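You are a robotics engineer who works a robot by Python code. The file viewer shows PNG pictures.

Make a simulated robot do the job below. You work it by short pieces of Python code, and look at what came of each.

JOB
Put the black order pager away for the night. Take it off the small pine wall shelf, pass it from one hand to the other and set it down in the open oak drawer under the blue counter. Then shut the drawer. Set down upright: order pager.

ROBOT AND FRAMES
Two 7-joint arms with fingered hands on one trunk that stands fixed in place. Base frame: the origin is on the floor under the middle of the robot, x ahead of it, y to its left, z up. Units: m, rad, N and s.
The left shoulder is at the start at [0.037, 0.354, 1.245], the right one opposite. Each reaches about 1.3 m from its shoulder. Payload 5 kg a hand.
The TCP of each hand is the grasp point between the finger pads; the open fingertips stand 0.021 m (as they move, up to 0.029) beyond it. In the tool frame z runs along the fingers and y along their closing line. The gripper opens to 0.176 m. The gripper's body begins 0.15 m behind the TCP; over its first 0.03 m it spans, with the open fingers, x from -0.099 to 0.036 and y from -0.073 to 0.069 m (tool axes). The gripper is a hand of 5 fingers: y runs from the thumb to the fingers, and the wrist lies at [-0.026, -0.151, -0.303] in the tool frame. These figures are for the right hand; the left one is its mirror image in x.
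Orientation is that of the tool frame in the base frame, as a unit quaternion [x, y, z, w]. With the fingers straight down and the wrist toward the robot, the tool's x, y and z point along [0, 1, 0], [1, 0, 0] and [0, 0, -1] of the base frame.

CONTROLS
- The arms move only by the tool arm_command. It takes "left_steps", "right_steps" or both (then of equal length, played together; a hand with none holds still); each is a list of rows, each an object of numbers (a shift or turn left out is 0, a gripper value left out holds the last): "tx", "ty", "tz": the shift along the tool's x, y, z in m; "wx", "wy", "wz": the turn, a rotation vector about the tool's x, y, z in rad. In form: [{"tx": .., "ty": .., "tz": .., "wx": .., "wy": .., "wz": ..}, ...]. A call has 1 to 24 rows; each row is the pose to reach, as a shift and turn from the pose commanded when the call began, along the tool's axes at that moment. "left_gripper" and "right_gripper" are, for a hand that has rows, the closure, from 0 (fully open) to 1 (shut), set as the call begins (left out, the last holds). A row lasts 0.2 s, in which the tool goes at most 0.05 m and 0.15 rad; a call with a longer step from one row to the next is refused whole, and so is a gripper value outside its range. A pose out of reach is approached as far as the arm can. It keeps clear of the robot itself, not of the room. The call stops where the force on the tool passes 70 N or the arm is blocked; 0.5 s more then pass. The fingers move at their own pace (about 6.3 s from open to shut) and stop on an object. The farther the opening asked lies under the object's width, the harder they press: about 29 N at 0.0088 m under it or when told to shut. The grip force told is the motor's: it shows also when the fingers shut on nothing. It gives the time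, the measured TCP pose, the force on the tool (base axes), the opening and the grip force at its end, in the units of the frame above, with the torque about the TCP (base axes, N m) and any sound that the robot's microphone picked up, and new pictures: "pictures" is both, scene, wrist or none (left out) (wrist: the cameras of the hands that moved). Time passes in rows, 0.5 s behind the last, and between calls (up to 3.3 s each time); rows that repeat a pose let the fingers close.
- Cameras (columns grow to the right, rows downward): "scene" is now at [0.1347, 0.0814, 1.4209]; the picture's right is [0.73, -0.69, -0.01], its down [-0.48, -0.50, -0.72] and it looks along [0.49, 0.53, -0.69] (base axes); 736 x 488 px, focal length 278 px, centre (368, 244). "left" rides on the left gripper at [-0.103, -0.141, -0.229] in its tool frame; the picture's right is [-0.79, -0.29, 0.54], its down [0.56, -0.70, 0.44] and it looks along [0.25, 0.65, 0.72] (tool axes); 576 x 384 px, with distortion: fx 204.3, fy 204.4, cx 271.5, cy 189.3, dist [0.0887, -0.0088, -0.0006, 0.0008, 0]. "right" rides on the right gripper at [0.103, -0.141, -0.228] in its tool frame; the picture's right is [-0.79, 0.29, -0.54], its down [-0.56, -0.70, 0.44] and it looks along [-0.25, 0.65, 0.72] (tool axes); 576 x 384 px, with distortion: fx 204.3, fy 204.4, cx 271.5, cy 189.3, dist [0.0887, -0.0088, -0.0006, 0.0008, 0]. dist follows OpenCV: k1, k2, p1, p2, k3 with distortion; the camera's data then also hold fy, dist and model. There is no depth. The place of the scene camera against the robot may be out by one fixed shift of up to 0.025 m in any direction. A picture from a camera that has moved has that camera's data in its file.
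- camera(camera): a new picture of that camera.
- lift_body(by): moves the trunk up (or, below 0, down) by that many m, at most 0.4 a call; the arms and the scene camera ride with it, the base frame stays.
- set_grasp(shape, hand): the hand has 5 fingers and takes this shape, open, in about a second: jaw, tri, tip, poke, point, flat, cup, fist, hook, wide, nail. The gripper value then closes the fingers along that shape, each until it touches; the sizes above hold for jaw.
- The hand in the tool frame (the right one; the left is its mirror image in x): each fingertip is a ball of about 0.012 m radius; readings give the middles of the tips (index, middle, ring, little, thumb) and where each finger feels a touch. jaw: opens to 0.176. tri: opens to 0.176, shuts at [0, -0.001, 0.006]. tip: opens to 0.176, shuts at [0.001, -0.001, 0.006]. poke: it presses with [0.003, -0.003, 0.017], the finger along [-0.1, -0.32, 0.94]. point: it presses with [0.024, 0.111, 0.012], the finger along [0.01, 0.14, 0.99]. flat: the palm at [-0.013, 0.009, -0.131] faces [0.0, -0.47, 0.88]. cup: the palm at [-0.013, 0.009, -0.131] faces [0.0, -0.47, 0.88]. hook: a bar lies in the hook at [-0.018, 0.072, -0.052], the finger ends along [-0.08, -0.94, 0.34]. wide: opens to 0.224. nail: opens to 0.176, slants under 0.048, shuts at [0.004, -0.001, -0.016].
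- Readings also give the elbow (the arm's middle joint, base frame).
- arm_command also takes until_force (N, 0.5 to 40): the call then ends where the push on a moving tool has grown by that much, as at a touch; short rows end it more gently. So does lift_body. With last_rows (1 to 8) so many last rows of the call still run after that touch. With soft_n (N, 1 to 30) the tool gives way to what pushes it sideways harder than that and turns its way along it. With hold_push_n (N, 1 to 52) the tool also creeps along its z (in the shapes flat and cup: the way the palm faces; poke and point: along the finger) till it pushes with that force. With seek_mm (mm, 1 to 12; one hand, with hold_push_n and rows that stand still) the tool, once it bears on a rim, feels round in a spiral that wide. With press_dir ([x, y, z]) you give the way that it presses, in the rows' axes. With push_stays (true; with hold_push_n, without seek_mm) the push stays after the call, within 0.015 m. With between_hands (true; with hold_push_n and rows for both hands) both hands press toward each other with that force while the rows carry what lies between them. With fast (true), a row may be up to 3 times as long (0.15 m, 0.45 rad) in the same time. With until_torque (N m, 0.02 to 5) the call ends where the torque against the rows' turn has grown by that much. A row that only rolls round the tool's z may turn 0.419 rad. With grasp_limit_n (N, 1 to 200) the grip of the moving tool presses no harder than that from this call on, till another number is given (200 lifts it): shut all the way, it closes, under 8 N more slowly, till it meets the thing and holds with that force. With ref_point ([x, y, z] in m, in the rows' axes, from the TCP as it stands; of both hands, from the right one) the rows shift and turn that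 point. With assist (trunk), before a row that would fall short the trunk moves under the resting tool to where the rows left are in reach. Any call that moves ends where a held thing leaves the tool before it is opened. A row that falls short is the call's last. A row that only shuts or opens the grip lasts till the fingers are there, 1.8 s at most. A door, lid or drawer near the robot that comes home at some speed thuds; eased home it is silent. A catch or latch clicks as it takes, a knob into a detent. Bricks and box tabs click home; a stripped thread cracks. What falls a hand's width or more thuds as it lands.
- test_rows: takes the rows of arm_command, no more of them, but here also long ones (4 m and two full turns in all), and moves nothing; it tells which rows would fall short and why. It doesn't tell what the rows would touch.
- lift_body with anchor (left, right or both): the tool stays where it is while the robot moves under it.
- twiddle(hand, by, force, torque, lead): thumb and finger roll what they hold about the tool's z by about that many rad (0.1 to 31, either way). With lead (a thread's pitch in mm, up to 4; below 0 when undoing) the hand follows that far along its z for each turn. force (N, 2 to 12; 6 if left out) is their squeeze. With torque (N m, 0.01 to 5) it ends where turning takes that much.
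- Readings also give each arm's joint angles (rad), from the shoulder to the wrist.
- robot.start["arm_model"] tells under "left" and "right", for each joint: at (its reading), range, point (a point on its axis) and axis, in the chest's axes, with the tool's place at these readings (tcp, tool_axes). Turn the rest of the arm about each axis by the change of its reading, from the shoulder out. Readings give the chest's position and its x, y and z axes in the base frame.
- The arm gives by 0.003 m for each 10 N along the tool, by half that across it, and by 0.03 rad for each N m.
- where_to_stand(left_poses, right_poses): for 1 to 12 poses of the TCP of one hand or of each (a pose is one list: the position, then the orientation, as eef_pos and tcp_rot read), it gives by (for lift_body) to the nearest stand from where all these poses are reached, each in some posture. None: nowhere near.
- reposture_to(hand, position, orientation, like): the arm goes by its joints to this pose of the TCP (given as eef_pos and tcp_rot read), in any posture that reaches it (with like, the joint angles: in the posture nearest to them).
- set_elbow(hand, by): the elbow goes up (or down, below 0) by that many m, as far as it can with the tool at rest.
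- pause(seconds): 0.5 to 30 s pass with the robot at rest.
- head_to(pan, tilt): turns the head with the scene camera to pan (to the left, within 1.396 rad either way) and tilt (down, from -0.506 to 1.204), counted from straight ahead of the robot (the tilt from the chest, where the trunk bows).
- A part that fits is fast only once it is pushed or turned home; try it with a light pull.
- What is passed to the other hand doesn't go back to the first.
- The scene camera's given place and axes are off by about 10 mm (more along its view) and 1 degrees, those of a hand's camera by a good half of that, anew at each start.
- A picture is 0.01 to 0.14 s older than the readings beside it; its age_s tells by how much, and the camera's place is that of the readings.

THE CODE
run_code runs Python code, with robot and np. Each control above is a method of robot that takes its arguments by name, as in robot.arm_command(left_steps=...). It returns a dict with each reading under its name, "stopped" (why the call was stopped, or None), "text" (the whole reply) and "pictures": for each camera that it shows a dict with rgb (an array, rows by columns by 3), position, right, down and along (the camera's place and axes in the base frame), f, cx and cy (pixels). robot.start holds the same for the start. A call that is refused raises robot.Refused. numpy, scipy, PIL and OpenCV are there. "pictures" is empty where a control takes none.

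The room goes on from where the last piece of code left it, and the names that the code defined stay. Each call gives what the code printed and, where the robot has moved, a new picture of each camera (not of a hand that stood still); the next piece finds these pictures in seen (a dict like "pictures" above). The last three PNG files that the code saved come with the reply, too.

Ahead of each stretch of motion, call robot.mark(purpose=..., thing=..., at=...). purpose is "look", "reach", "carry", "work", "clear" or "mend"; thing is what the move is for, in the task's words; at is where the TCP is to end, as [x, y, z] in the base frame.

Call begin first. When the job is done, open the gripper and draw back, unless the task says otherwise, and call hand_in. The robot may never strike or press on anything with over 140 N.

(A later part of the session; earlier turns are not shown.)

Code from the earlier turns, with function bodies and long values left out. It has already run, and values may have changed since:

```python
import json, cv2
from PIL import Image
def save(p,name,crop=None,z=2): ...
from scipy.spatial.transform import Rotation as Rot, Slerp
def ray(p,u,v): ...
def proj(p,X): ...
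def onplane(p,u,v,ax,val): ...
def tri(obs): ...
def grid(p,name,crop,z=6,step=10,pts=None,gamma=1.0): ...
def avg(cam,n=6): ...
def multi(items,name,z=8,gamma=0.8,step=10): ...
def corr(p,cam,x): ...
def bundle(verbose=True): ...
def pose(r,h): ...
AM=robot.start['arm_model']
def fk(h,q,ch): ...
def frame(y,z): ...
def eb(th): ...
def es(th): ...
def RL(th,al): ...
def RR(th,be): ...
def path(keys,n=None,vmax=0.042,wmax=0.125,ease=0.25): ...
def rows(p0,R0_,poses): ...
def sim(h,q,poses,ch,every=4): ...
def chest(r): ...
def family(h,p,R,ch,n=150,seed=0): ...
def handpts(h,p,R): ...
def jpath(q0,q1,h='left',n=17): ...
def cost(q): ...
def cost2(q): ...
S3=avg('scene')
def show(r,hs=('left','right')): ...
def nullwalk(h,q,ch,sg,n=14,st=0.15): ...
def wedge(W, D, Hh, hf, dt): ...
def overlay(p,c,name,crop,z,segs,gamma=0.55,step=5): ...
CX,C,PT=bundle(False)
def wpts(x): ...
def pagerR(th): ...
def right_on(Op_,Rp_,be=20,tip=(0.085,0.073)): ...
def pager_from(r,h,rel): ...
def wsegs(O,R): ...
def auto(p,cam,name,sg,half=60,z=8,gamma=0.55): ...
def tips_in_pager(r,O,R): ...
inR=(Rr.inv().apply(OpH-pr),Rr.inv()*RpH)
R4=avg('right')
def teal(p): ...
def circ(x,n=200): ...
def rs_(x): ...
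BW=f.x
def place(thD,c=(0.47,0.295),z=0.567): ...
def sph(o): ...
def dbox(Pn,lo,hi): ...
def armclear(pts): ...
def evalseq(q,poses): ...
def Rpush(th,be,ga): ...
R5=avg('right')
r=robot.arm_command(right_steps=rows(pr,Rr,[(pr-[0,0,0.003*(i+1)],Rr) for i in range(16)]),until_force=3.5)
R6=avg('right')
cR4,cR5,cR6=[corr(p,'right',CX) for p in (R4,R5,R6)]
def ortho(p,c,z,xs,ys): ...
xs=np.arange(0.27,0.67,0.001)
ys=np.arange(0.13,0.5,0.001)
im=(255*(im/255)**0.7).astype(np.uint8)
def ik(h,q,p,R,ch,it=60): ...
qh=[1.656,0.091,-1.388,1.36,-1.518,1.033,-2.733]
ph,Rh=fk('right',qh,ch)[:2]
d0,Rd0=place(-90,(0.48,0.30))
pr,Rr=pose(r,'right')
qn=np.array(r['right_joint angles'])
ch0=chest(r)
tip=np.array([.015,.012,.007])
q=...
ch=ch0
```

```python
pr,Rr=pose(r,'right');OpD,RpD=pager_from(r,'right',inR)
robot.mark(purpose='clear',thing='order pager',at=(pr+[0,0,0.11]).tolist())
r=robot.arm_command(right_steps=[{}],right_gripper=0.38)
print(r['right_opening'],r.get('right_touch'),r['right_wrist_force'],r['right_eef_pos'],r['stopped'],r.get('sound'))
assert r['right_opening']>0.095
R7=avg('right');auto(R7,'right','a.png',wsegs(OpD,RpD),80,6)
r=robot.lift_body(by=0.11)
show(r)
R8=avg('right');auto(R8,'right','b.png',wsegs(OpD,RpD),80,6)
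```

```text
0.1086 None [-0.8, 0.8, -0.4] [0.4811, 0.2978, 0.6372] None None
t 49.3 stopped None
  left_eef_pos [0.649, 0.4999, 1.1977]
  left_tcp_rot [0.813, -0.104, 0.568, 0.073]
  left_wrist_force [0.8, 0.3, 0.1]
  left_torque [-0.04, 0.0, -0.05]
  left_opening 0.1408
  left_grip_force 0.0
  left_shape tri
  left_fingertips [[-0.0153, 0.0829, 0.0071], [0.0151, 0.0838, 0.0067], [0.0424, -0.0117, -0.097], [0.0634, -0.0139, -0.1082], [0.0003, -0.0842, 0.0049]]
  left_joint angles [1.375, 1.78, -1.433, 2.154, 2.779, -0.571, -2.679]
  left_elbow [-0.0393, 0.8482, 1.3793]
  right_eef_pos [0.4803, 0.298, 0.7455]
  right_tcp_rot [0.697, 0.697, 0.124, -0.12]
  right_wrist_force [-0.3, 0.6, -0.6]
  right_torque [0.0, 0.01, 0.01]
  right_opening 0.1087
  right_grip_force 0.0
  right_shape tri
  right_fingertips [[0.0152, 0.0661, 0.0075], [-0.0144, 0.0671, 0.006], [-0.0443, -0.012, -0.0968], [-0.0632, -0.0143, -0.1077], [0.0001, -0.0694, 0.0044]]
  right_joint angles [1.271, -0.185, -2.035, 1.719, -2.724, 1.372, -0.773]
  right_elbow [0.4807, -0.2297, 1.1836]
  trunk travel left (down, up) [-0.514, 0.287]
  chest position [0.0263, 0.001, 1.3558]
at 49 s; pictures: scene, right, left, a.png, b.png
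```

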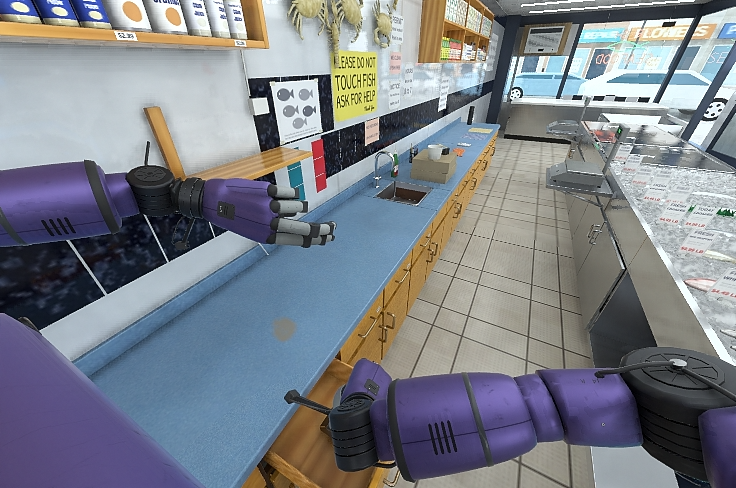

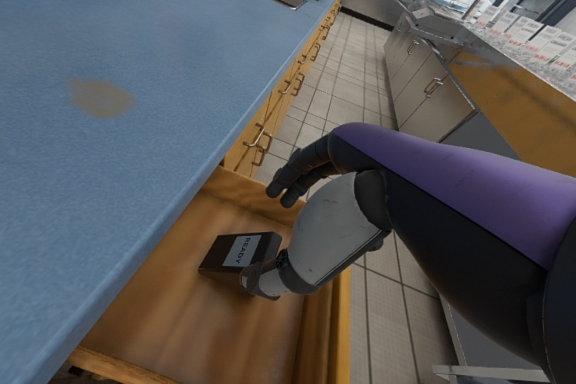

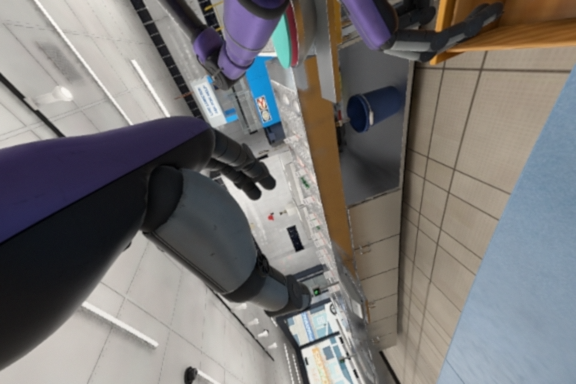

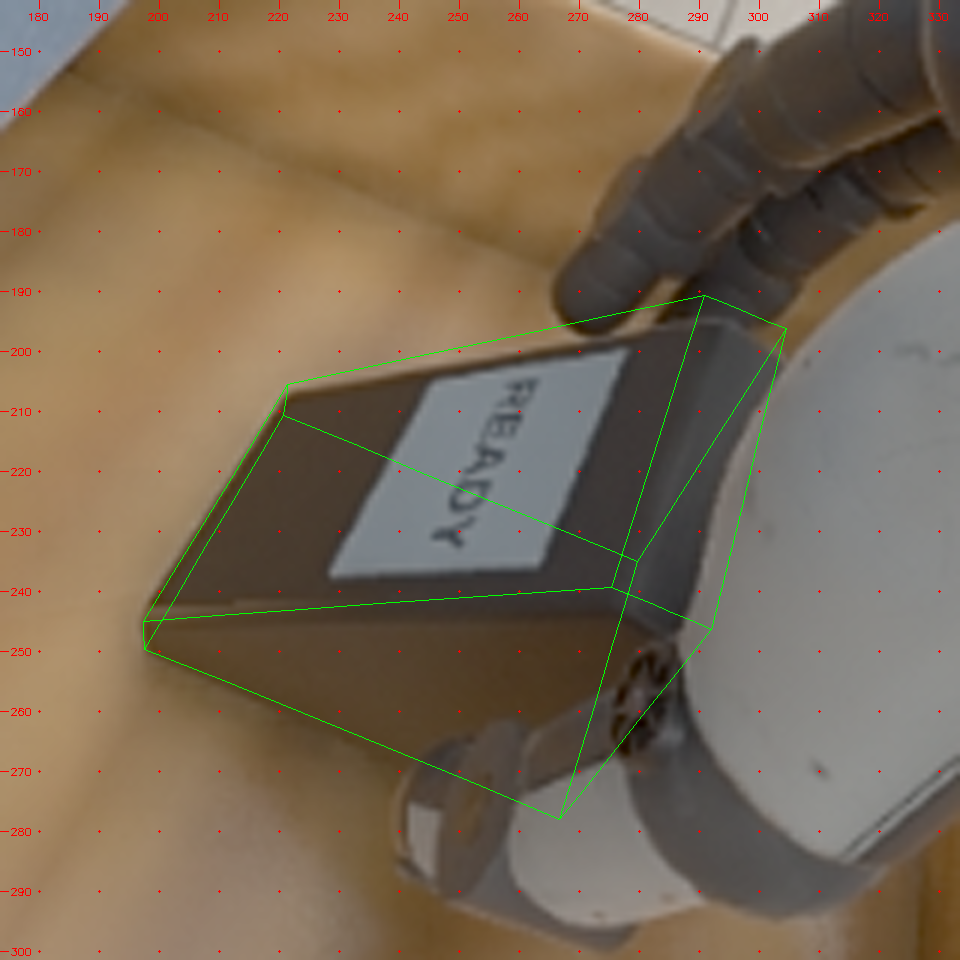

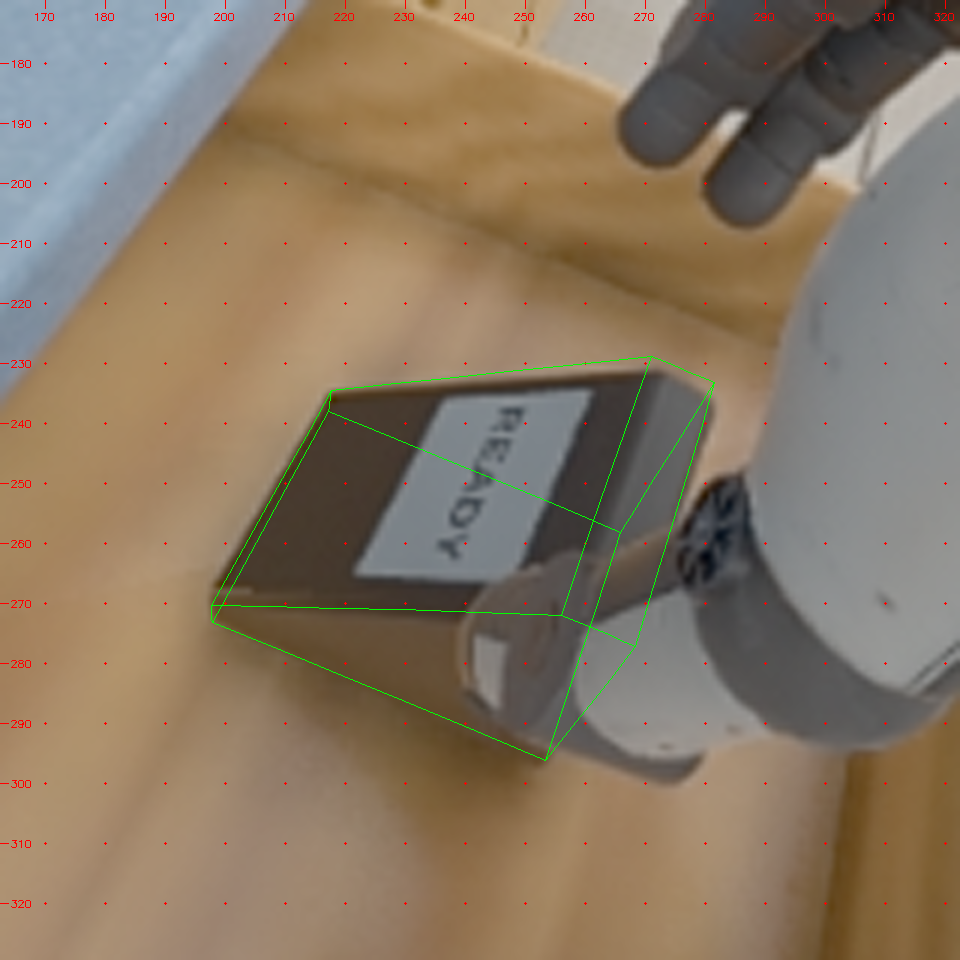

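```python
ch=chest(r);pr,Rr=pose(r,'right');qn=np.array(r['right_joint angles']);print(fk('right',qn,ch)[0],pr)
R0_,R1_=Rpush(-85,22,15),Rpush(-85,33,18);xp=0.585
P0=np.array([xp,0.108,0.645])-R0_.apply(tip);P1=np.array([xp,0.431,0.64])-R1_.apply(tip)
ks=[(pr,Rr),(np.array([xp-0.025,0.125,0.735])-R0_.apply(tip),R0_),(P0,R0_)]
pa=path(ks,n=16)
q,cl,mg,em,pts=evalseq(qn,pa);print(cl,mg,em,pts[3]);print(evalseq(q,path([(P0,R0_),(P1+[0,0.015,0],R1_)]))[:4])
def handclear(p,R,o,dy=0):
    S=sph(o);X=R.apply(S[:,:3])+p
    return [round(float((dbox(X,lo,hi)-S[:,3]).min()),3) for lo,hi in [([0.28,0.143+dy,0.53],[0.648,0.162+dy,0.687]),([0.398,0.104+dy,0.605],[0.52,0.143+dy,0.622]),([0,0.429,0.695],[2,1,0.742])]]
hc=[handclear(p,R,max(0.005,0.109-0.0052*i)) for i,(p,R) in enumerate(pa)];print(np.min(hc,0),handclear(P1,R1_,0.005,0.3))
t=robot.test_rows(right_steps=rows(pr,Rr,pa+path([(P0,R0_),(P1+[0,0.015,0],R1_)],n=7)))['text'];print(t)
assert t.startswith('every') and cl>0.08 and np.min(hc)>0.012
robot.mark(purpose='reach',thing='open oak drawer',at=P0.tolist())
r=robot.arm_command(right_steps=rows(pr,Rr,pa),right_gripper=0.92)
show(r,['right'])
```

```text
[0.4821 0.2976 0.7437] [0.4803 0.298  0.7455]
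0.12027589493490837 0.14053634132896198 3.3836652377632566e-05 [ 0.513  -0.4536  1.1987]
(array([ 1.1568, -0.2901, -2.074 ,  1.0274, -2.4288,  0.4853, -1.1503]), np.float64(0.12240918104584006), np.float64(0.11129886340936307), np.float64(5.488519673020307e-05))
[0.016 0.031 0.107] [-0.001, 0.033, 0.009]
every row is in reach
right fingertips at the last pose, as now bent (base frame): [[0.637, 0.459, 0.63], [0.64, 0.434, 0.613], [0.6, 0.337, 0.696], [0.603, 0.316, 0.695], [0.511, 0.413, 0.651]]
t 52.9 stopped None
  right_eef_pos [0.5773, 0.0898, 0.6496]
  right_tcp_rot [0.638, 0.735, 0.052, -0.222]
  right_wrist_force [0.0, -1.0, -0.3]
  right_torque [0.04, 0.0, -0.03]
  right_opening 0.0142
  right_grip_force 0.1
  right_shape tri
  right_fingertips [[0.0148, 0.019, 0.0068], [-0.0154, 0.0201, 0.0075], [-0.0429, -0.0126, -0.0961], [-0.0635, -0.0149, -0.1084], [0.0004, -0.0188, 0.0051]]
  right_joint angles [1.178, 0.335, -1.941, 1.71, -2.632, 0.796, -1.271]
  right_elbow [0.4629, -0.4841, 1.1465]
  right joints allow a turn about the tool's z of [2.793, -2.094]
  trunk travel left (down, up) [-0.514, 0.287]
  chest position [0.0258, 0.0007, 1.3554]
at 53 s; pictures: scene, right
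```

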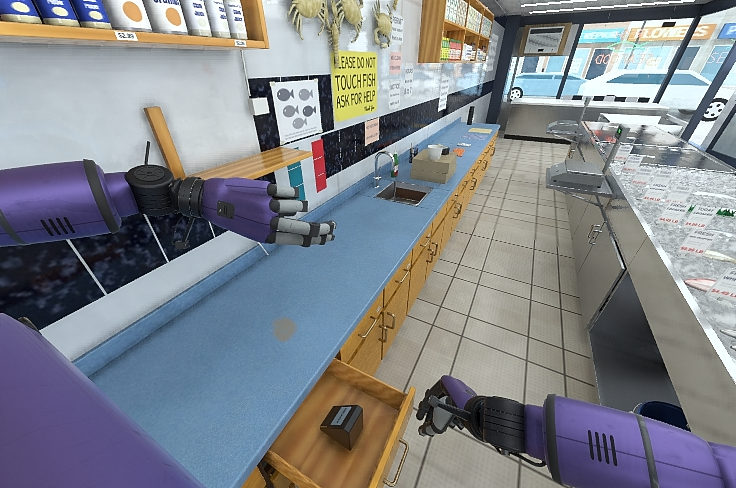

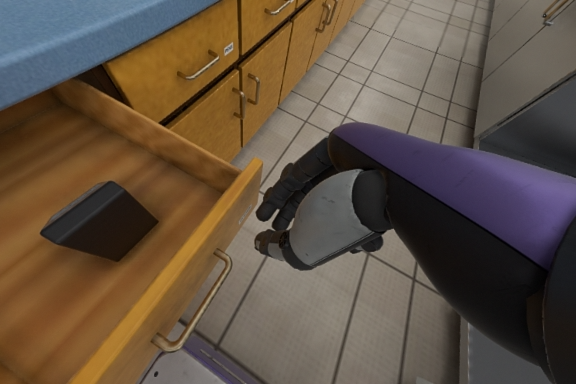

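```python
R9=avg('right');cR9=corr(R9,'right',CX)
print('neighbour handle posts',tri([(cR9,180,73),(cR6,250,108),(C['S2'],263,208.5)]))
print('underside',onplane(cR9,50,90,1,0.429))
ch=chest(r);pr,Rr=pose(r,'right');qn=np.array(r['right_joint angles']);tip=np.array([.015,.019,.007])
R1_=Rpush(-90,36,17);P1=np.array([xp,0.431,0.63])-R1_.apply(tip)
print(handclear(P1,R1_,0.014,0.3),evalseq(qn,path([(pr,Rr),(P1+[0,0.015,0],R1_)]))[:4])
t0=pr+Rr.apply(tip);sl=Slerp([0,1],Rot.concatenate([Rr,R1_]))
def pushpose(y):
    a=np.clip((y-t0[1])/(0.38-t0[1]),0,1);R=sl(a);return np.array([t0[0]+(xp-t0[0])*a,y,t0[2]+(0.63-t0[2])*a])-R.apply(tip),R
t=robot.test_rows(right_steps=rows(pr,Rr,[pushpose(y) for y in np.linspace(0.12,0.45,20)]))['text'];print(t)
assert t.startswith('every')
st=np.array([.005,.008,.008,.008,.009,.011,.013,.015,.015,.015,.015,.014,.011,.007,.003]);ys_=t0[1]+np.cumsum(st);print(t0,ys_[-1])
robot.mark(purpose='work',thing='open oak drawer',at=P1.tolist())
r=robot.arm_command(right_steps=rows(pr,Rr,[pushpose(y) for y in ys_]))
show(r,['right']);R10=avg('right');save(R10,'a.png',None,2)
```

```text
neighbour handle posts (array([0.7935, 0.4426, 0.6113]), [array([-0.3,  0.7]), array([0.3, 0.3]), array([-0.2, -0.5])])
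underside [0.5725 0.429  0.6995]
[-0.0, 0.019, 0.022] (array([ 0.9888, -0.2252, -1.8362,  1.0487, -2.5753,  0.6046, -1.2456]), np.float64(0.0932393923838149), np.float64(0.17623685756871607), np.float64(8.851760014567642e-05))
every row is in reach
right fingertips at the last pose, as now bent (base frame): [[0.586, 0.449, 0.63], [0.587, 0.425, 0.612], [0.586, 0.339, 0.683], [0.587, 0.315, 0.68], [0.549, 0.43, 0.632]]
[0.5925 0.1095 0.6453] 0.26646963754069275
t 56.4 stopped None
  right_eef_pos [0.5748, 0.2464, 0.6394]
  right_tcp_rot [0.638, 0.714, 0.091, -0.275]
  right_wrist_force [-1.0, -1.4, -0.3]
  right_torque [-0.07, 0.02, 0.0]
  right_opening 0.0152
  right_grip_force 0.1
  right_shape tri
  right_fingertips [[0.0148, 0.019, 0.0068], [-0.0154, 0.0201, 0.0075], [-0.0429, -0.0126, -0.0961], [-0.0635, -0.0149, -0.1084], [0.0004, -0.0188, 0.0051]]
  right_touch [[0.0232, 0.0198, 0.0206], None, None, None, None]
  right_joint angles [1.073, 0.105, -1.864, 1.468, -2.646, 0.731, -1.215]
  right_elbow [0.4513, -0.3716, 1.0959]
  right joints allow a turn about the tool's z of [1.571, -1.92]
  trunk travel left (down, up) [-0.514, 0.287]
  chest position [0.0255, -0.0003, 1.3565]
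at 56 s; pictures: scene, right, a.png
```

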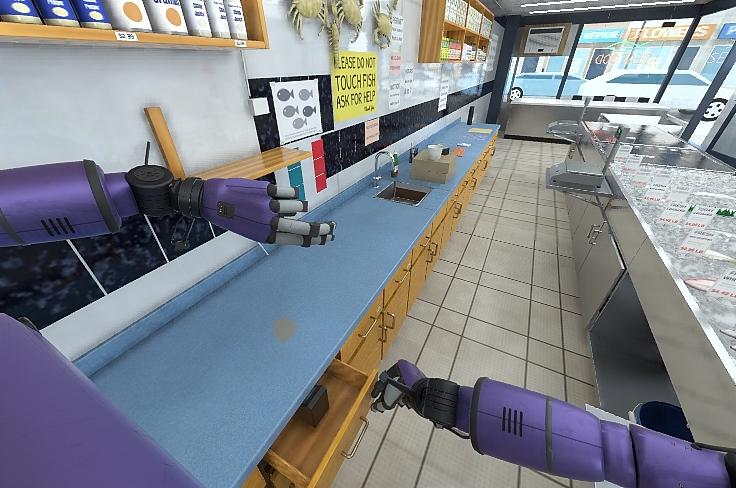

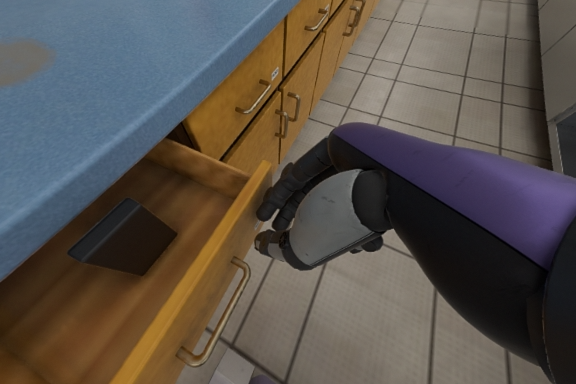

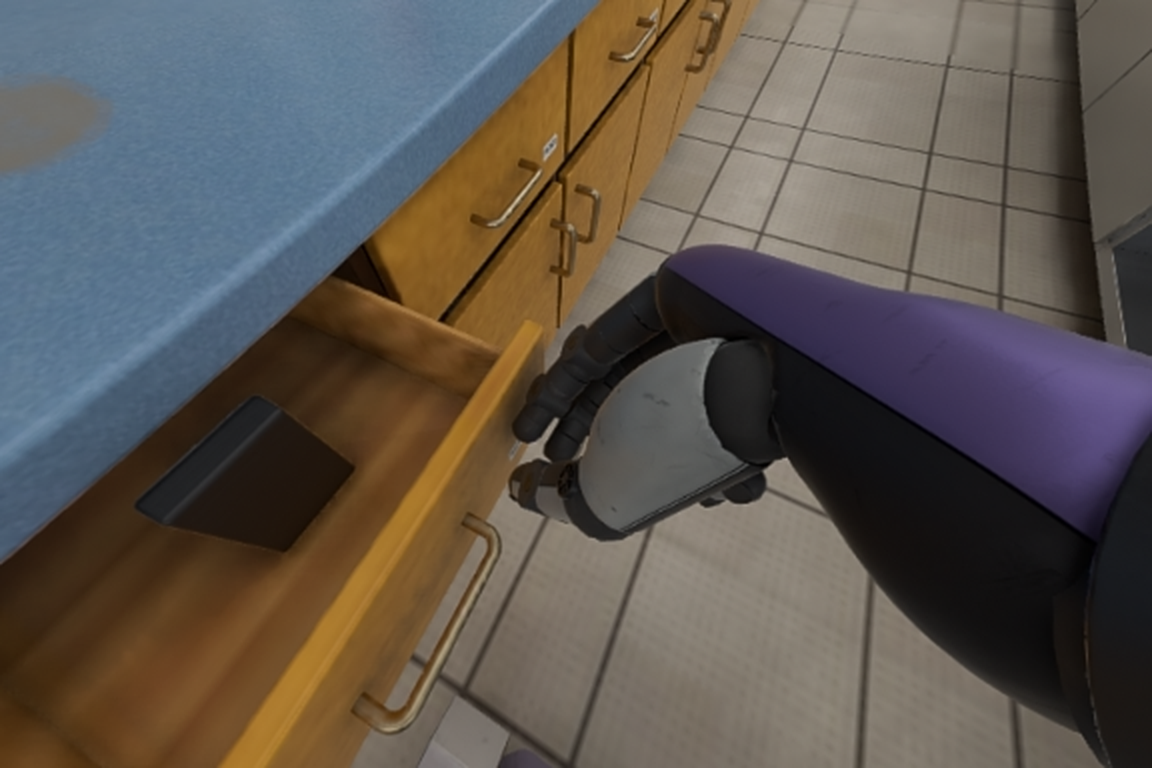

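```python
def front_y(r):
    p,R=pose(r,'right');t=r.get('right_touch');return None if not t or t[0] is None else (p+R.apply(t[0]))[1]
y1=front_y(r);print(y1);auto(R10,'right','a.png',wsegs(OpD+[0,y1-0.143,0],RpD),80,6)
pr,Rr=pose(r,'right');yt=(pr+Rr.apply(tip))[1]
r=robot.arm_command(right_steps=rows(pr,Rr,[pushpose(y) for y in yt+np.cumsum([.004,.008,.011,.012,.012,.012,.011,.007,.003])]))
show(r,['right']);y2=front_y(r);print(y2)
R11=avg('right');auto(R11,'right','b.png',wsegs(OpD+[0,(y2 or y1+0.08)-0.143,0],RpD),90,6,gamma=0.5)
```

```text
0.27962410921452596
t 58.6 stopped None
  right_eef_pos [0.5697, 0.3253, 0.633]
  right_tcp_rot [0.634, 0.703, 0.108, -0.302]
  right_wrist_force [0.6, -1.8, 0.3]
  right_torque [-0.03, 0.01, -0.04]
  right_opening 0.0151
  right_grip_force 0.0
  right_shape tri
  right_fingertips [[0.0148, 0.019, 0.0068], [-0.0154, 0.0201, 0.0075], [-0.0429, -0.0126, -0.0961], [-0.0635, -0.0149, -0.1084], [0.0004, -0.0188, 0.0051]]
  right_touch [[0.0229, 0.0179, 0.0217], None, None, None, None]
  right_joint angles [1.012, -0.021, -1.822, 1.306, -2.639, 0.672, -1.225]
  right_elbow [0.4359, -0.3088, 1.0711]
  right joints allow a turn about the tool's z of [1.222, -1.571]
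  trunk travel left (down, up) [-0.514, 0.287]
  chest position [0.0254, 0.0005, 1.3544]
0.3589317682198686
at 59 s; pictures: scene, right, a.png, b.png
```

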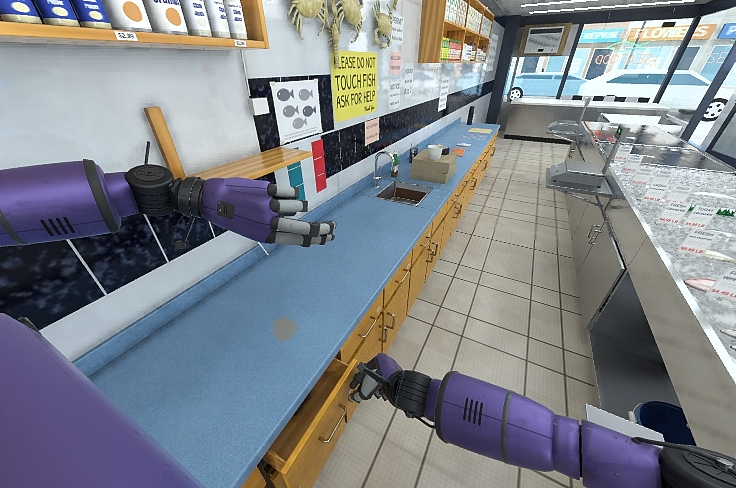

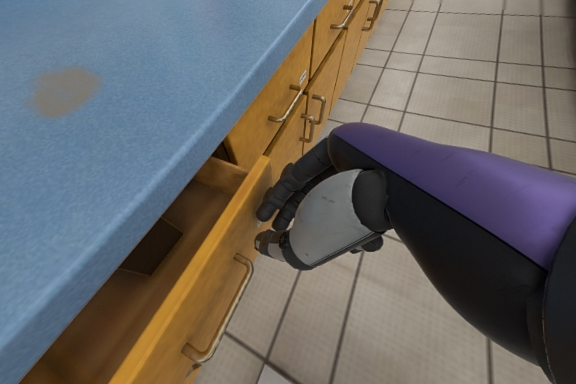

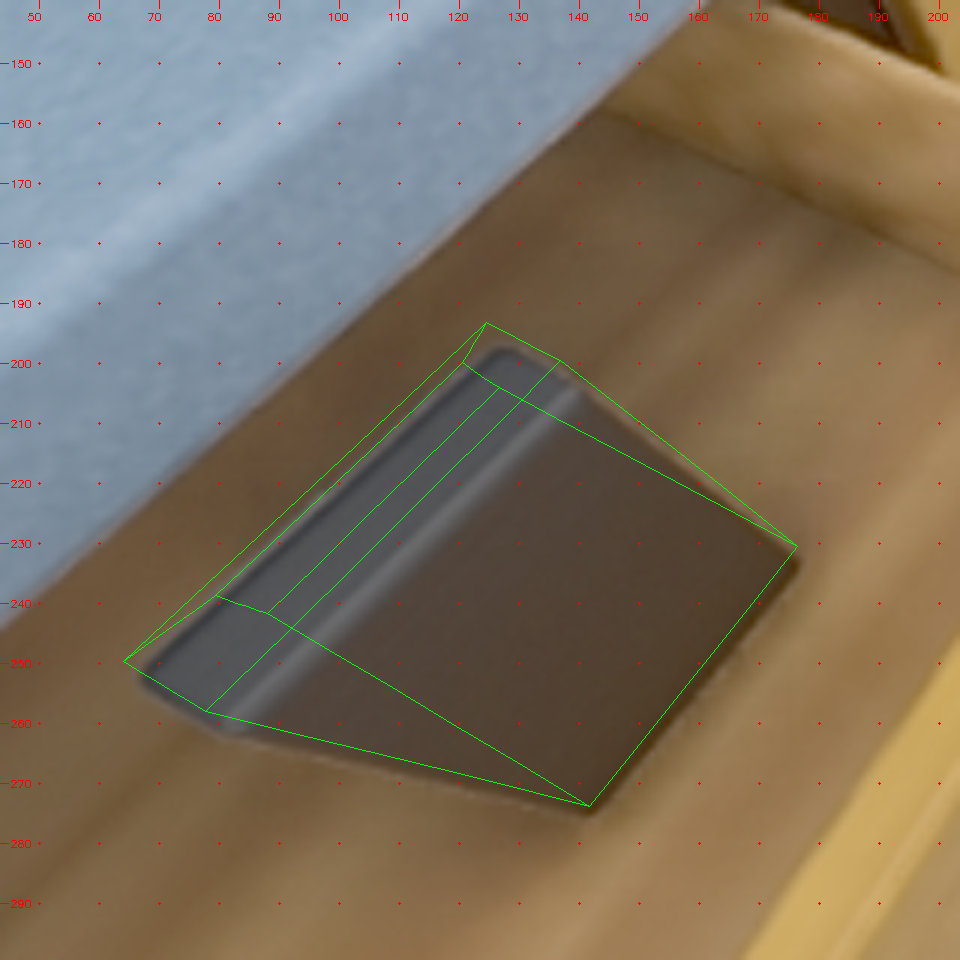

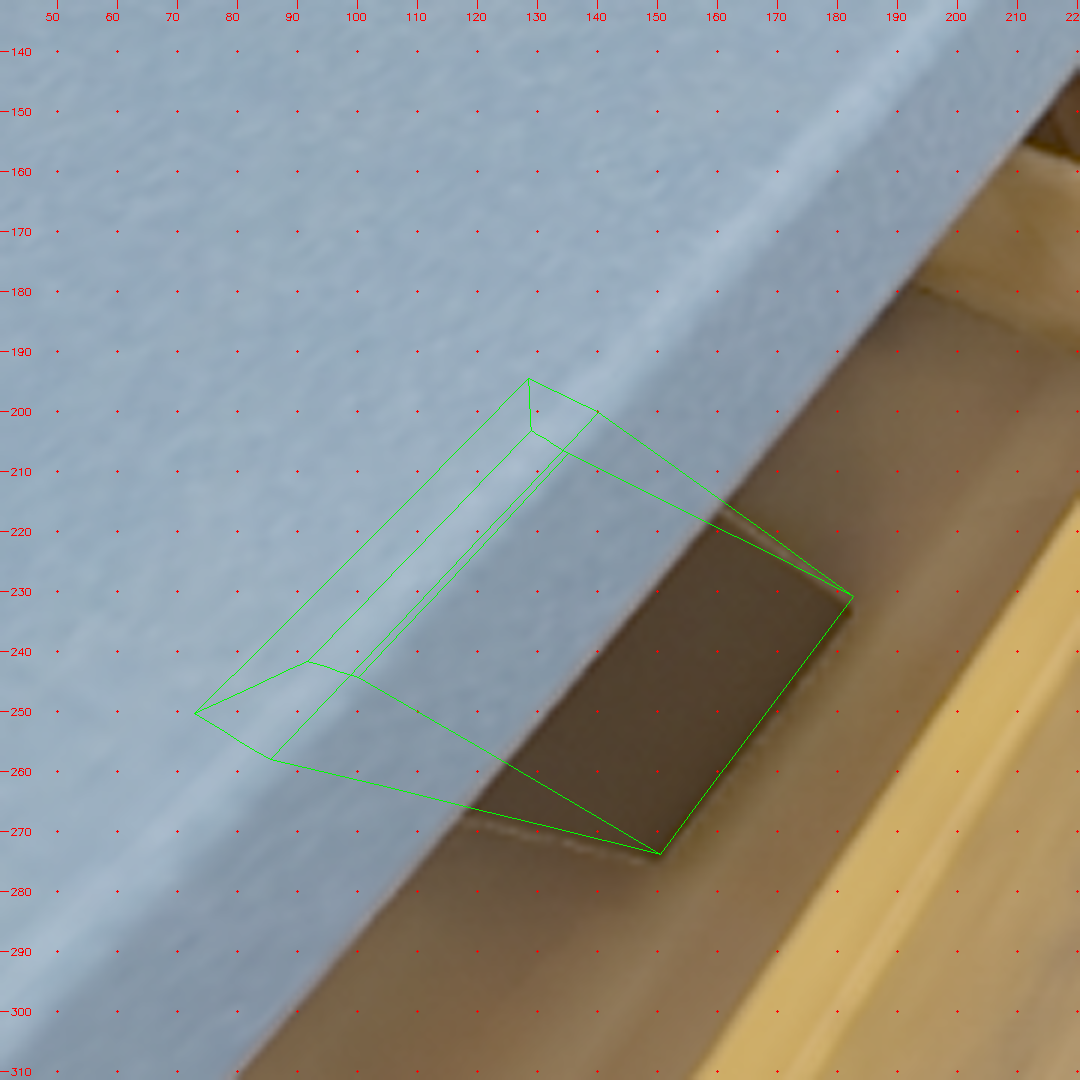

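```python
pr,Rr=pose(r,'right');yt=(pr+Rr.apply(tip))[1]
r=robot.arm_command(right_steps=rows(pr,Rr,[pushpose(y) for y in yt+np.cumsum([.005]*15+[.003]*8)]),until_force=7)
show(r,['right']);print(front_y(r))
R12=avg('right');save(R12,'a.png',None,2)
```

```text
t 63.4 stopped stopped in row 21 (right hand): the force on the tool changed by as much as was asked; the commanded pose now lies on the row's line, as far along as the tool got
  right_eef_pos [0.5684, 0.412, 0.6325]
  right_tcp_rot [0.635, 0.695, 0.119, -0.316]
  right_wrist_force [-0.3, -6.1, 1.0]
  right_torque [0.01, -0.02, -0.08]
  right_opening 0.0144
  right_grip_force 0.0
  right_shape tri
  right_fingertips [[0.0148, 0.019, 0.0068], [-0.0154, 0.0201, 0.0075], [-0.0429, -0.0126, -0.0961], [-0.0635, -0.0149, -0.1084], [0.0004, -0.0188, 0.0051]]
  right_touch [[0.0231, 0.019, 0.0214], None, None, None, None]
  right_joint angles [0.867, -0.169, -1.639, 1.094, -2.653, 0.679, -1.417]
  right_elbow [0.3877, -0.2341, 1.0291]
  right joints allow a turn about the tool's z of [0.524, -1.222]
  trunk travel left (down, up) [-0.513, 0.288]
  chest position [0.0254, 0.0003, 1.3541]
  heard thud
  stopped in row 21 (right hand) the force on the tool changed by as much as was asked; the commanded pose now lies on the row's line, as far along as the tool got
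0.4459152818197541
at 63 s; pictures: scene, right, a.png
```

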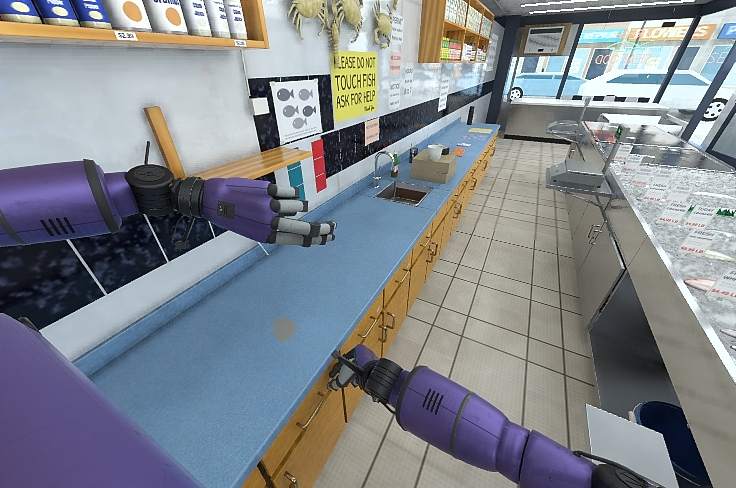

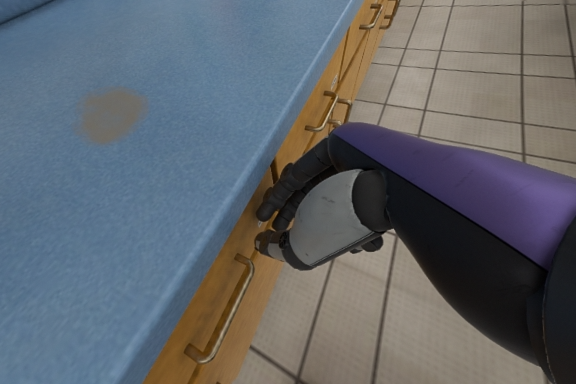

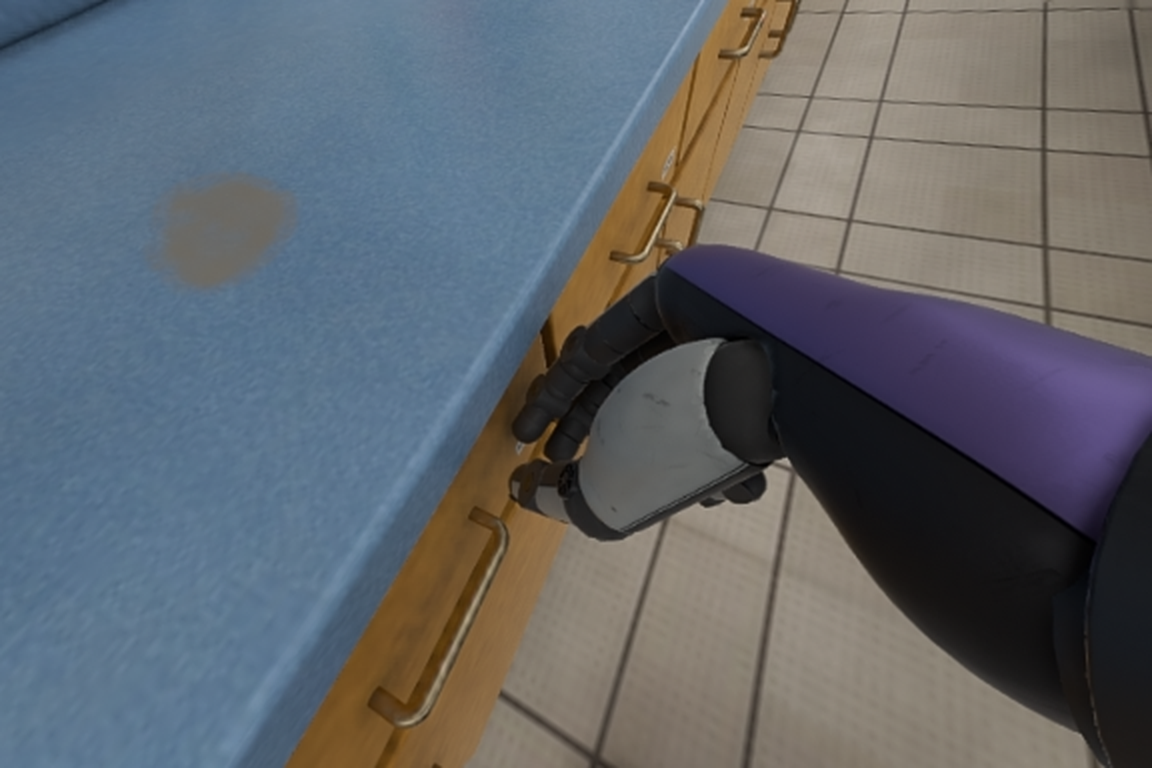

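```python
ch=chest(r);pr,Rr=pose(r,'right');pE=pr+[0.01,-0.16,0.14]
pa=path([(pr,Rr),(pr+[0,-0.06,0.02],Rr),(pE,Rr)],n=12)
print(evalseq(r['right_joint angles'],pa)[:4]);t=robot.test_rows(right_steps=rows(pr,Rr,pa))['text'];assert t.startswith('every'),t
robot.mark(purpose='clear',thing='open oak drawer',at=pE.tolist())
r=robot.arm_command(right_steps=rows(pr,Rr,pa),right_gripper=0.2)
show(r)
R13=avg('right');c13=corr(R13,'right',CX);S7=avg('scene')
fr=np.array([[0.28,0.445,0.686],[0.646,0.445,0.686],[0.646,0.445,0.535],[0.28,0.445,0.535]])
overlay(R13,c13,'a.png',(0,60,330,384),3,[(fr[i],fr[(i+1)%4]) for i in range(4)]+[(np.array([0.3,0.443,0.612]),np.array([1.3,0.443,0.612]))],gamma=0.8,step=50)
save(S7,'b.png',(220,250,460,488),4)
```

```text
(array([ 1.0107,  0.2078, -1.5746,  1.6849, -2.5662,  0.9047, -1.3749]), np.float64(0.06402288598583272), np.float64(0.19200172316958053), np.float64(5.094996819709949e-05))
t 66.2 stopped None
  left_eef_pos [0.6485, 0.4991, 1.2006]
  left_tcp_rot [0.813, -0.105, 0.568, 0.073]
  left_wrist_force [0.2, 0.2, 0.8]
  left_torque [0.03, 0.02, 0.04]
  left_opening 0.1408
  left_grip_force 0.1
  left_shape tri
  left_fingertips [[-0.0153, 0.0829, 0.0071], [0.0151, 0.0838, 0.0067], [0.0424, -0.0117, -0.097], [0.0634, -0.0139, -0.1082], [0.0003, -0.0842, 0.0049]]
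  left_joint angles [1.375, 1.78, -1.429, 2.155, 2.775, -0.571, -2.674]
  left_elbow [-0.0369, 0.8483, 1.3742]
  right_eef_pos [0.5777, 0.2525, 0.7695]
  right_tcp_rot [0.634, 0.695, 0.118, -0.317]
  right_wrist_force [-0.5, 1.0, 0.0]
  right_torque [0.02, 0.03, 0.05]
  right_opening 0.1411
  right_grip_force 0.1
  right_shape tri
  right_fingertips [[0.0145, 0.0825, 0.0066], [-0.0153, 0.0831, 0.0067], [-0.0429, -0.0126, -0.0961], [-0.0635, -0.0149, -0.1084], [0.0001, -0.0839, 0.005]]
  right_joint angles [1.014, 0.208, -1.583, 1.676, -2.562, 0.89, -1.375]
  right_elbow [0.4417, -0.4225, 1.0808]
  right joints allow a turn about the tool's z of [2.094, -2.443]
  trunk travel left (down, up) [-0.513, 0.288]
  chest position [0.0255, 0.0002, 1.354]
at 66 s; pictures: scene, right, a.png, b.png
```

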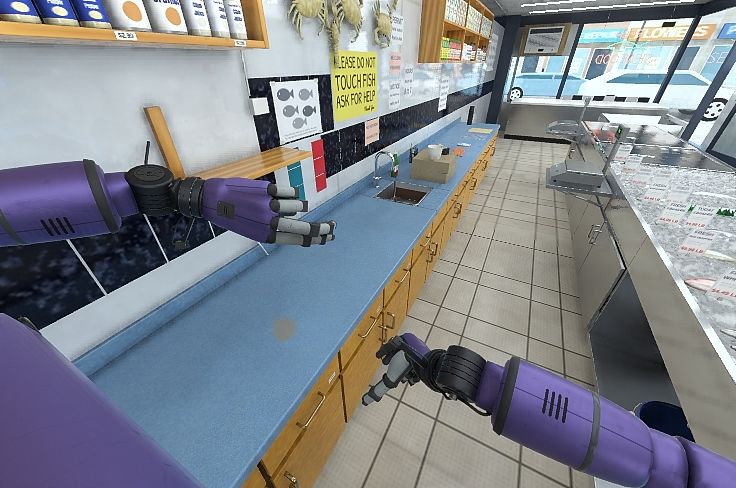

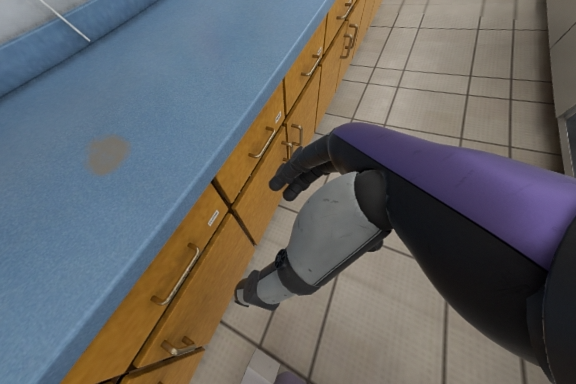

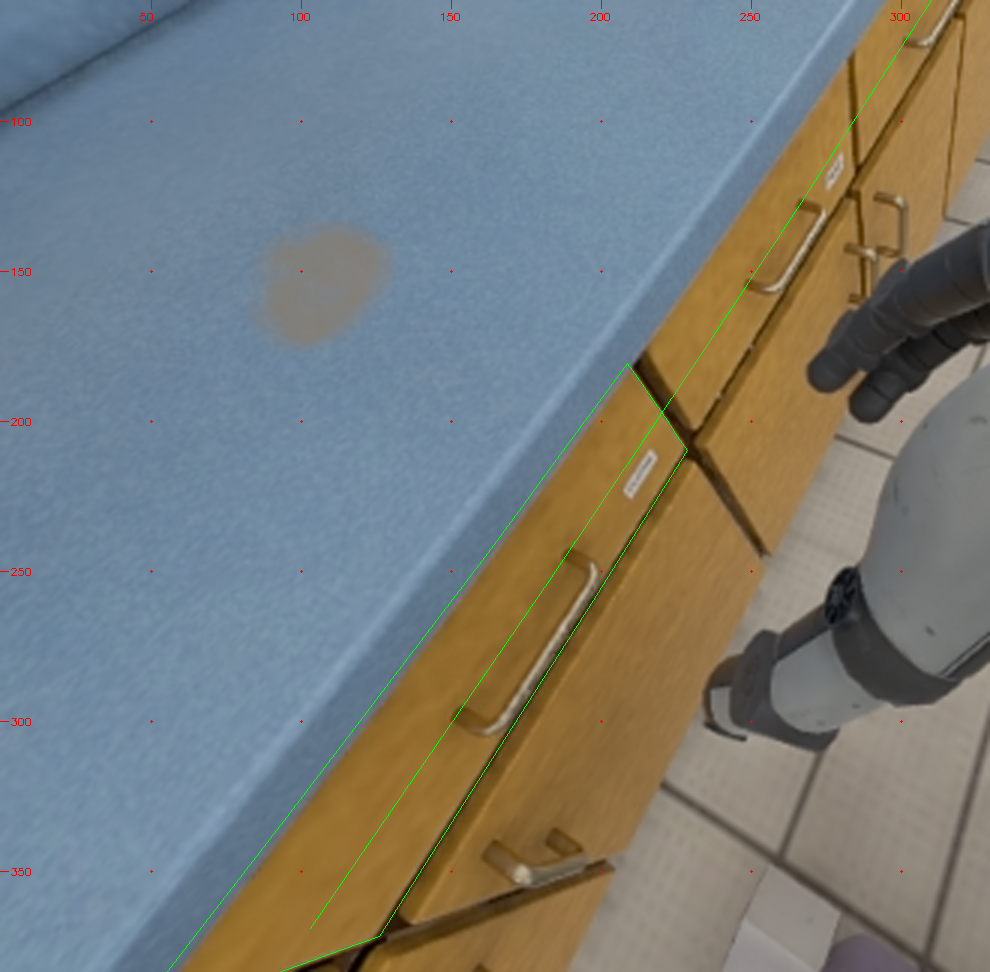

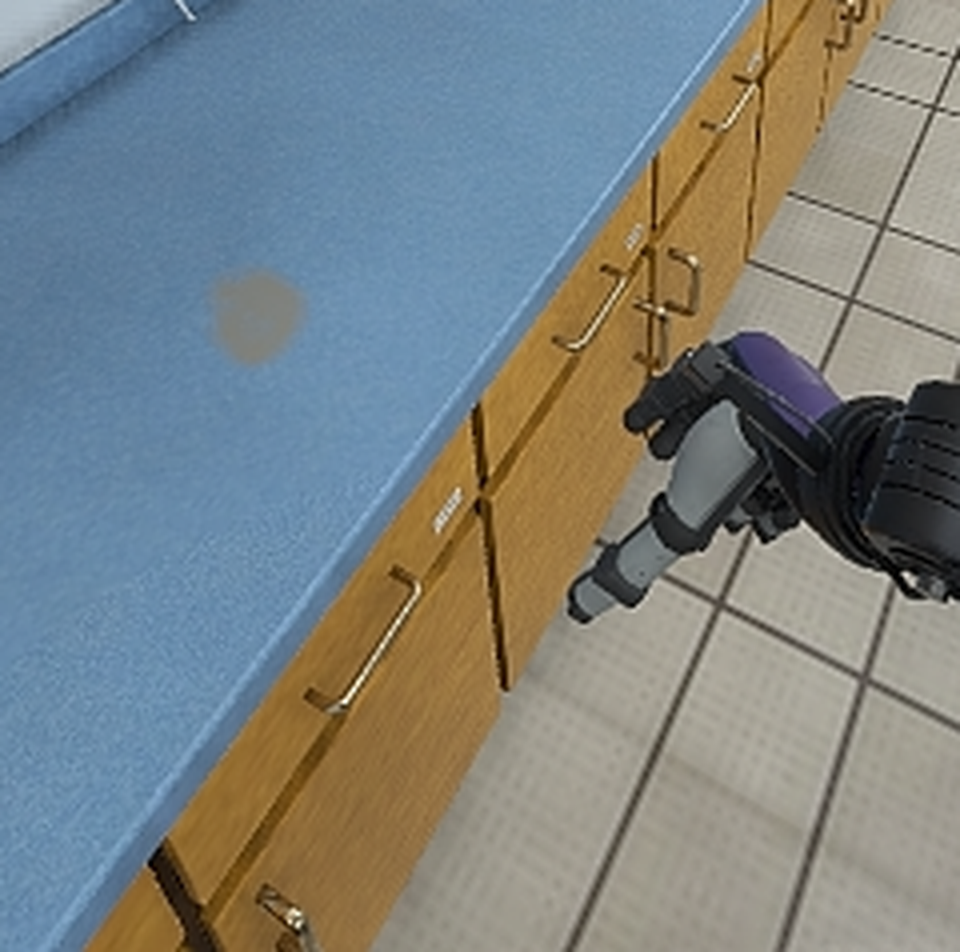

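```python
L9=avg('left');cc=circ(BW,30);overlay(L9,corr(L9,'left',CX),'a.png',(150,0,576,220),3,list(zip(cc[:-1],cc[1:])),gamma=0.8,step=50)
```

```text
at 66 s; pictures: a.png
```

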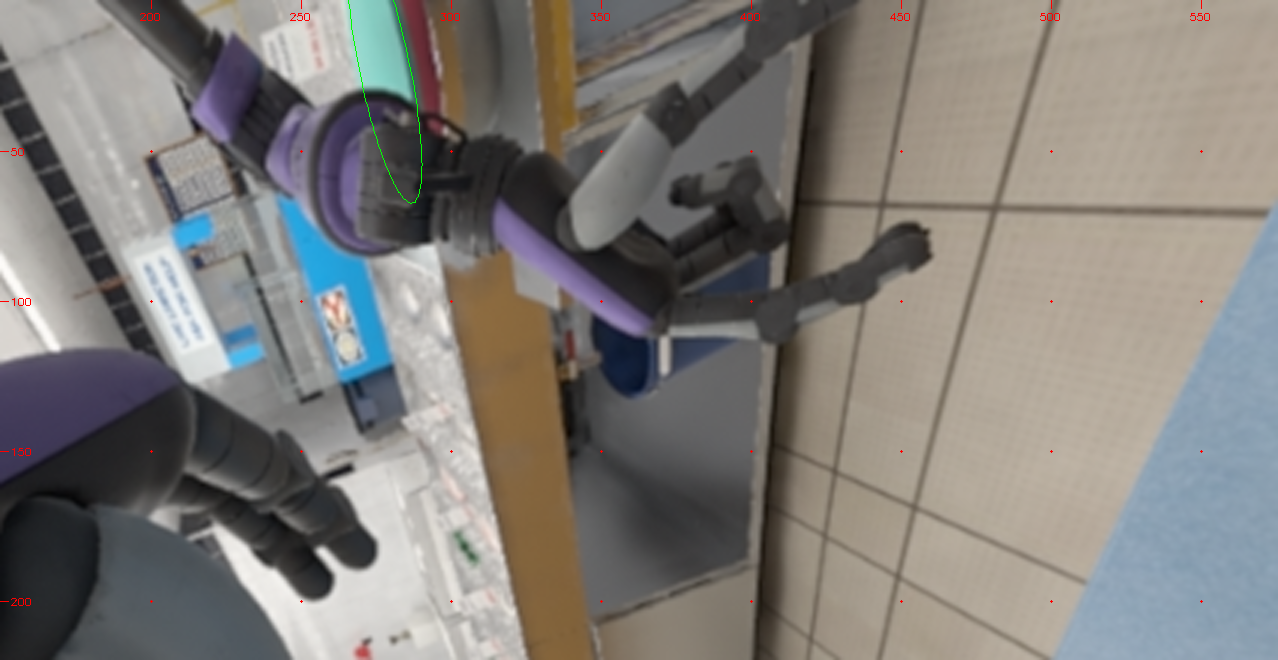

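Request:
hand_in()

```text
Handed in.
```

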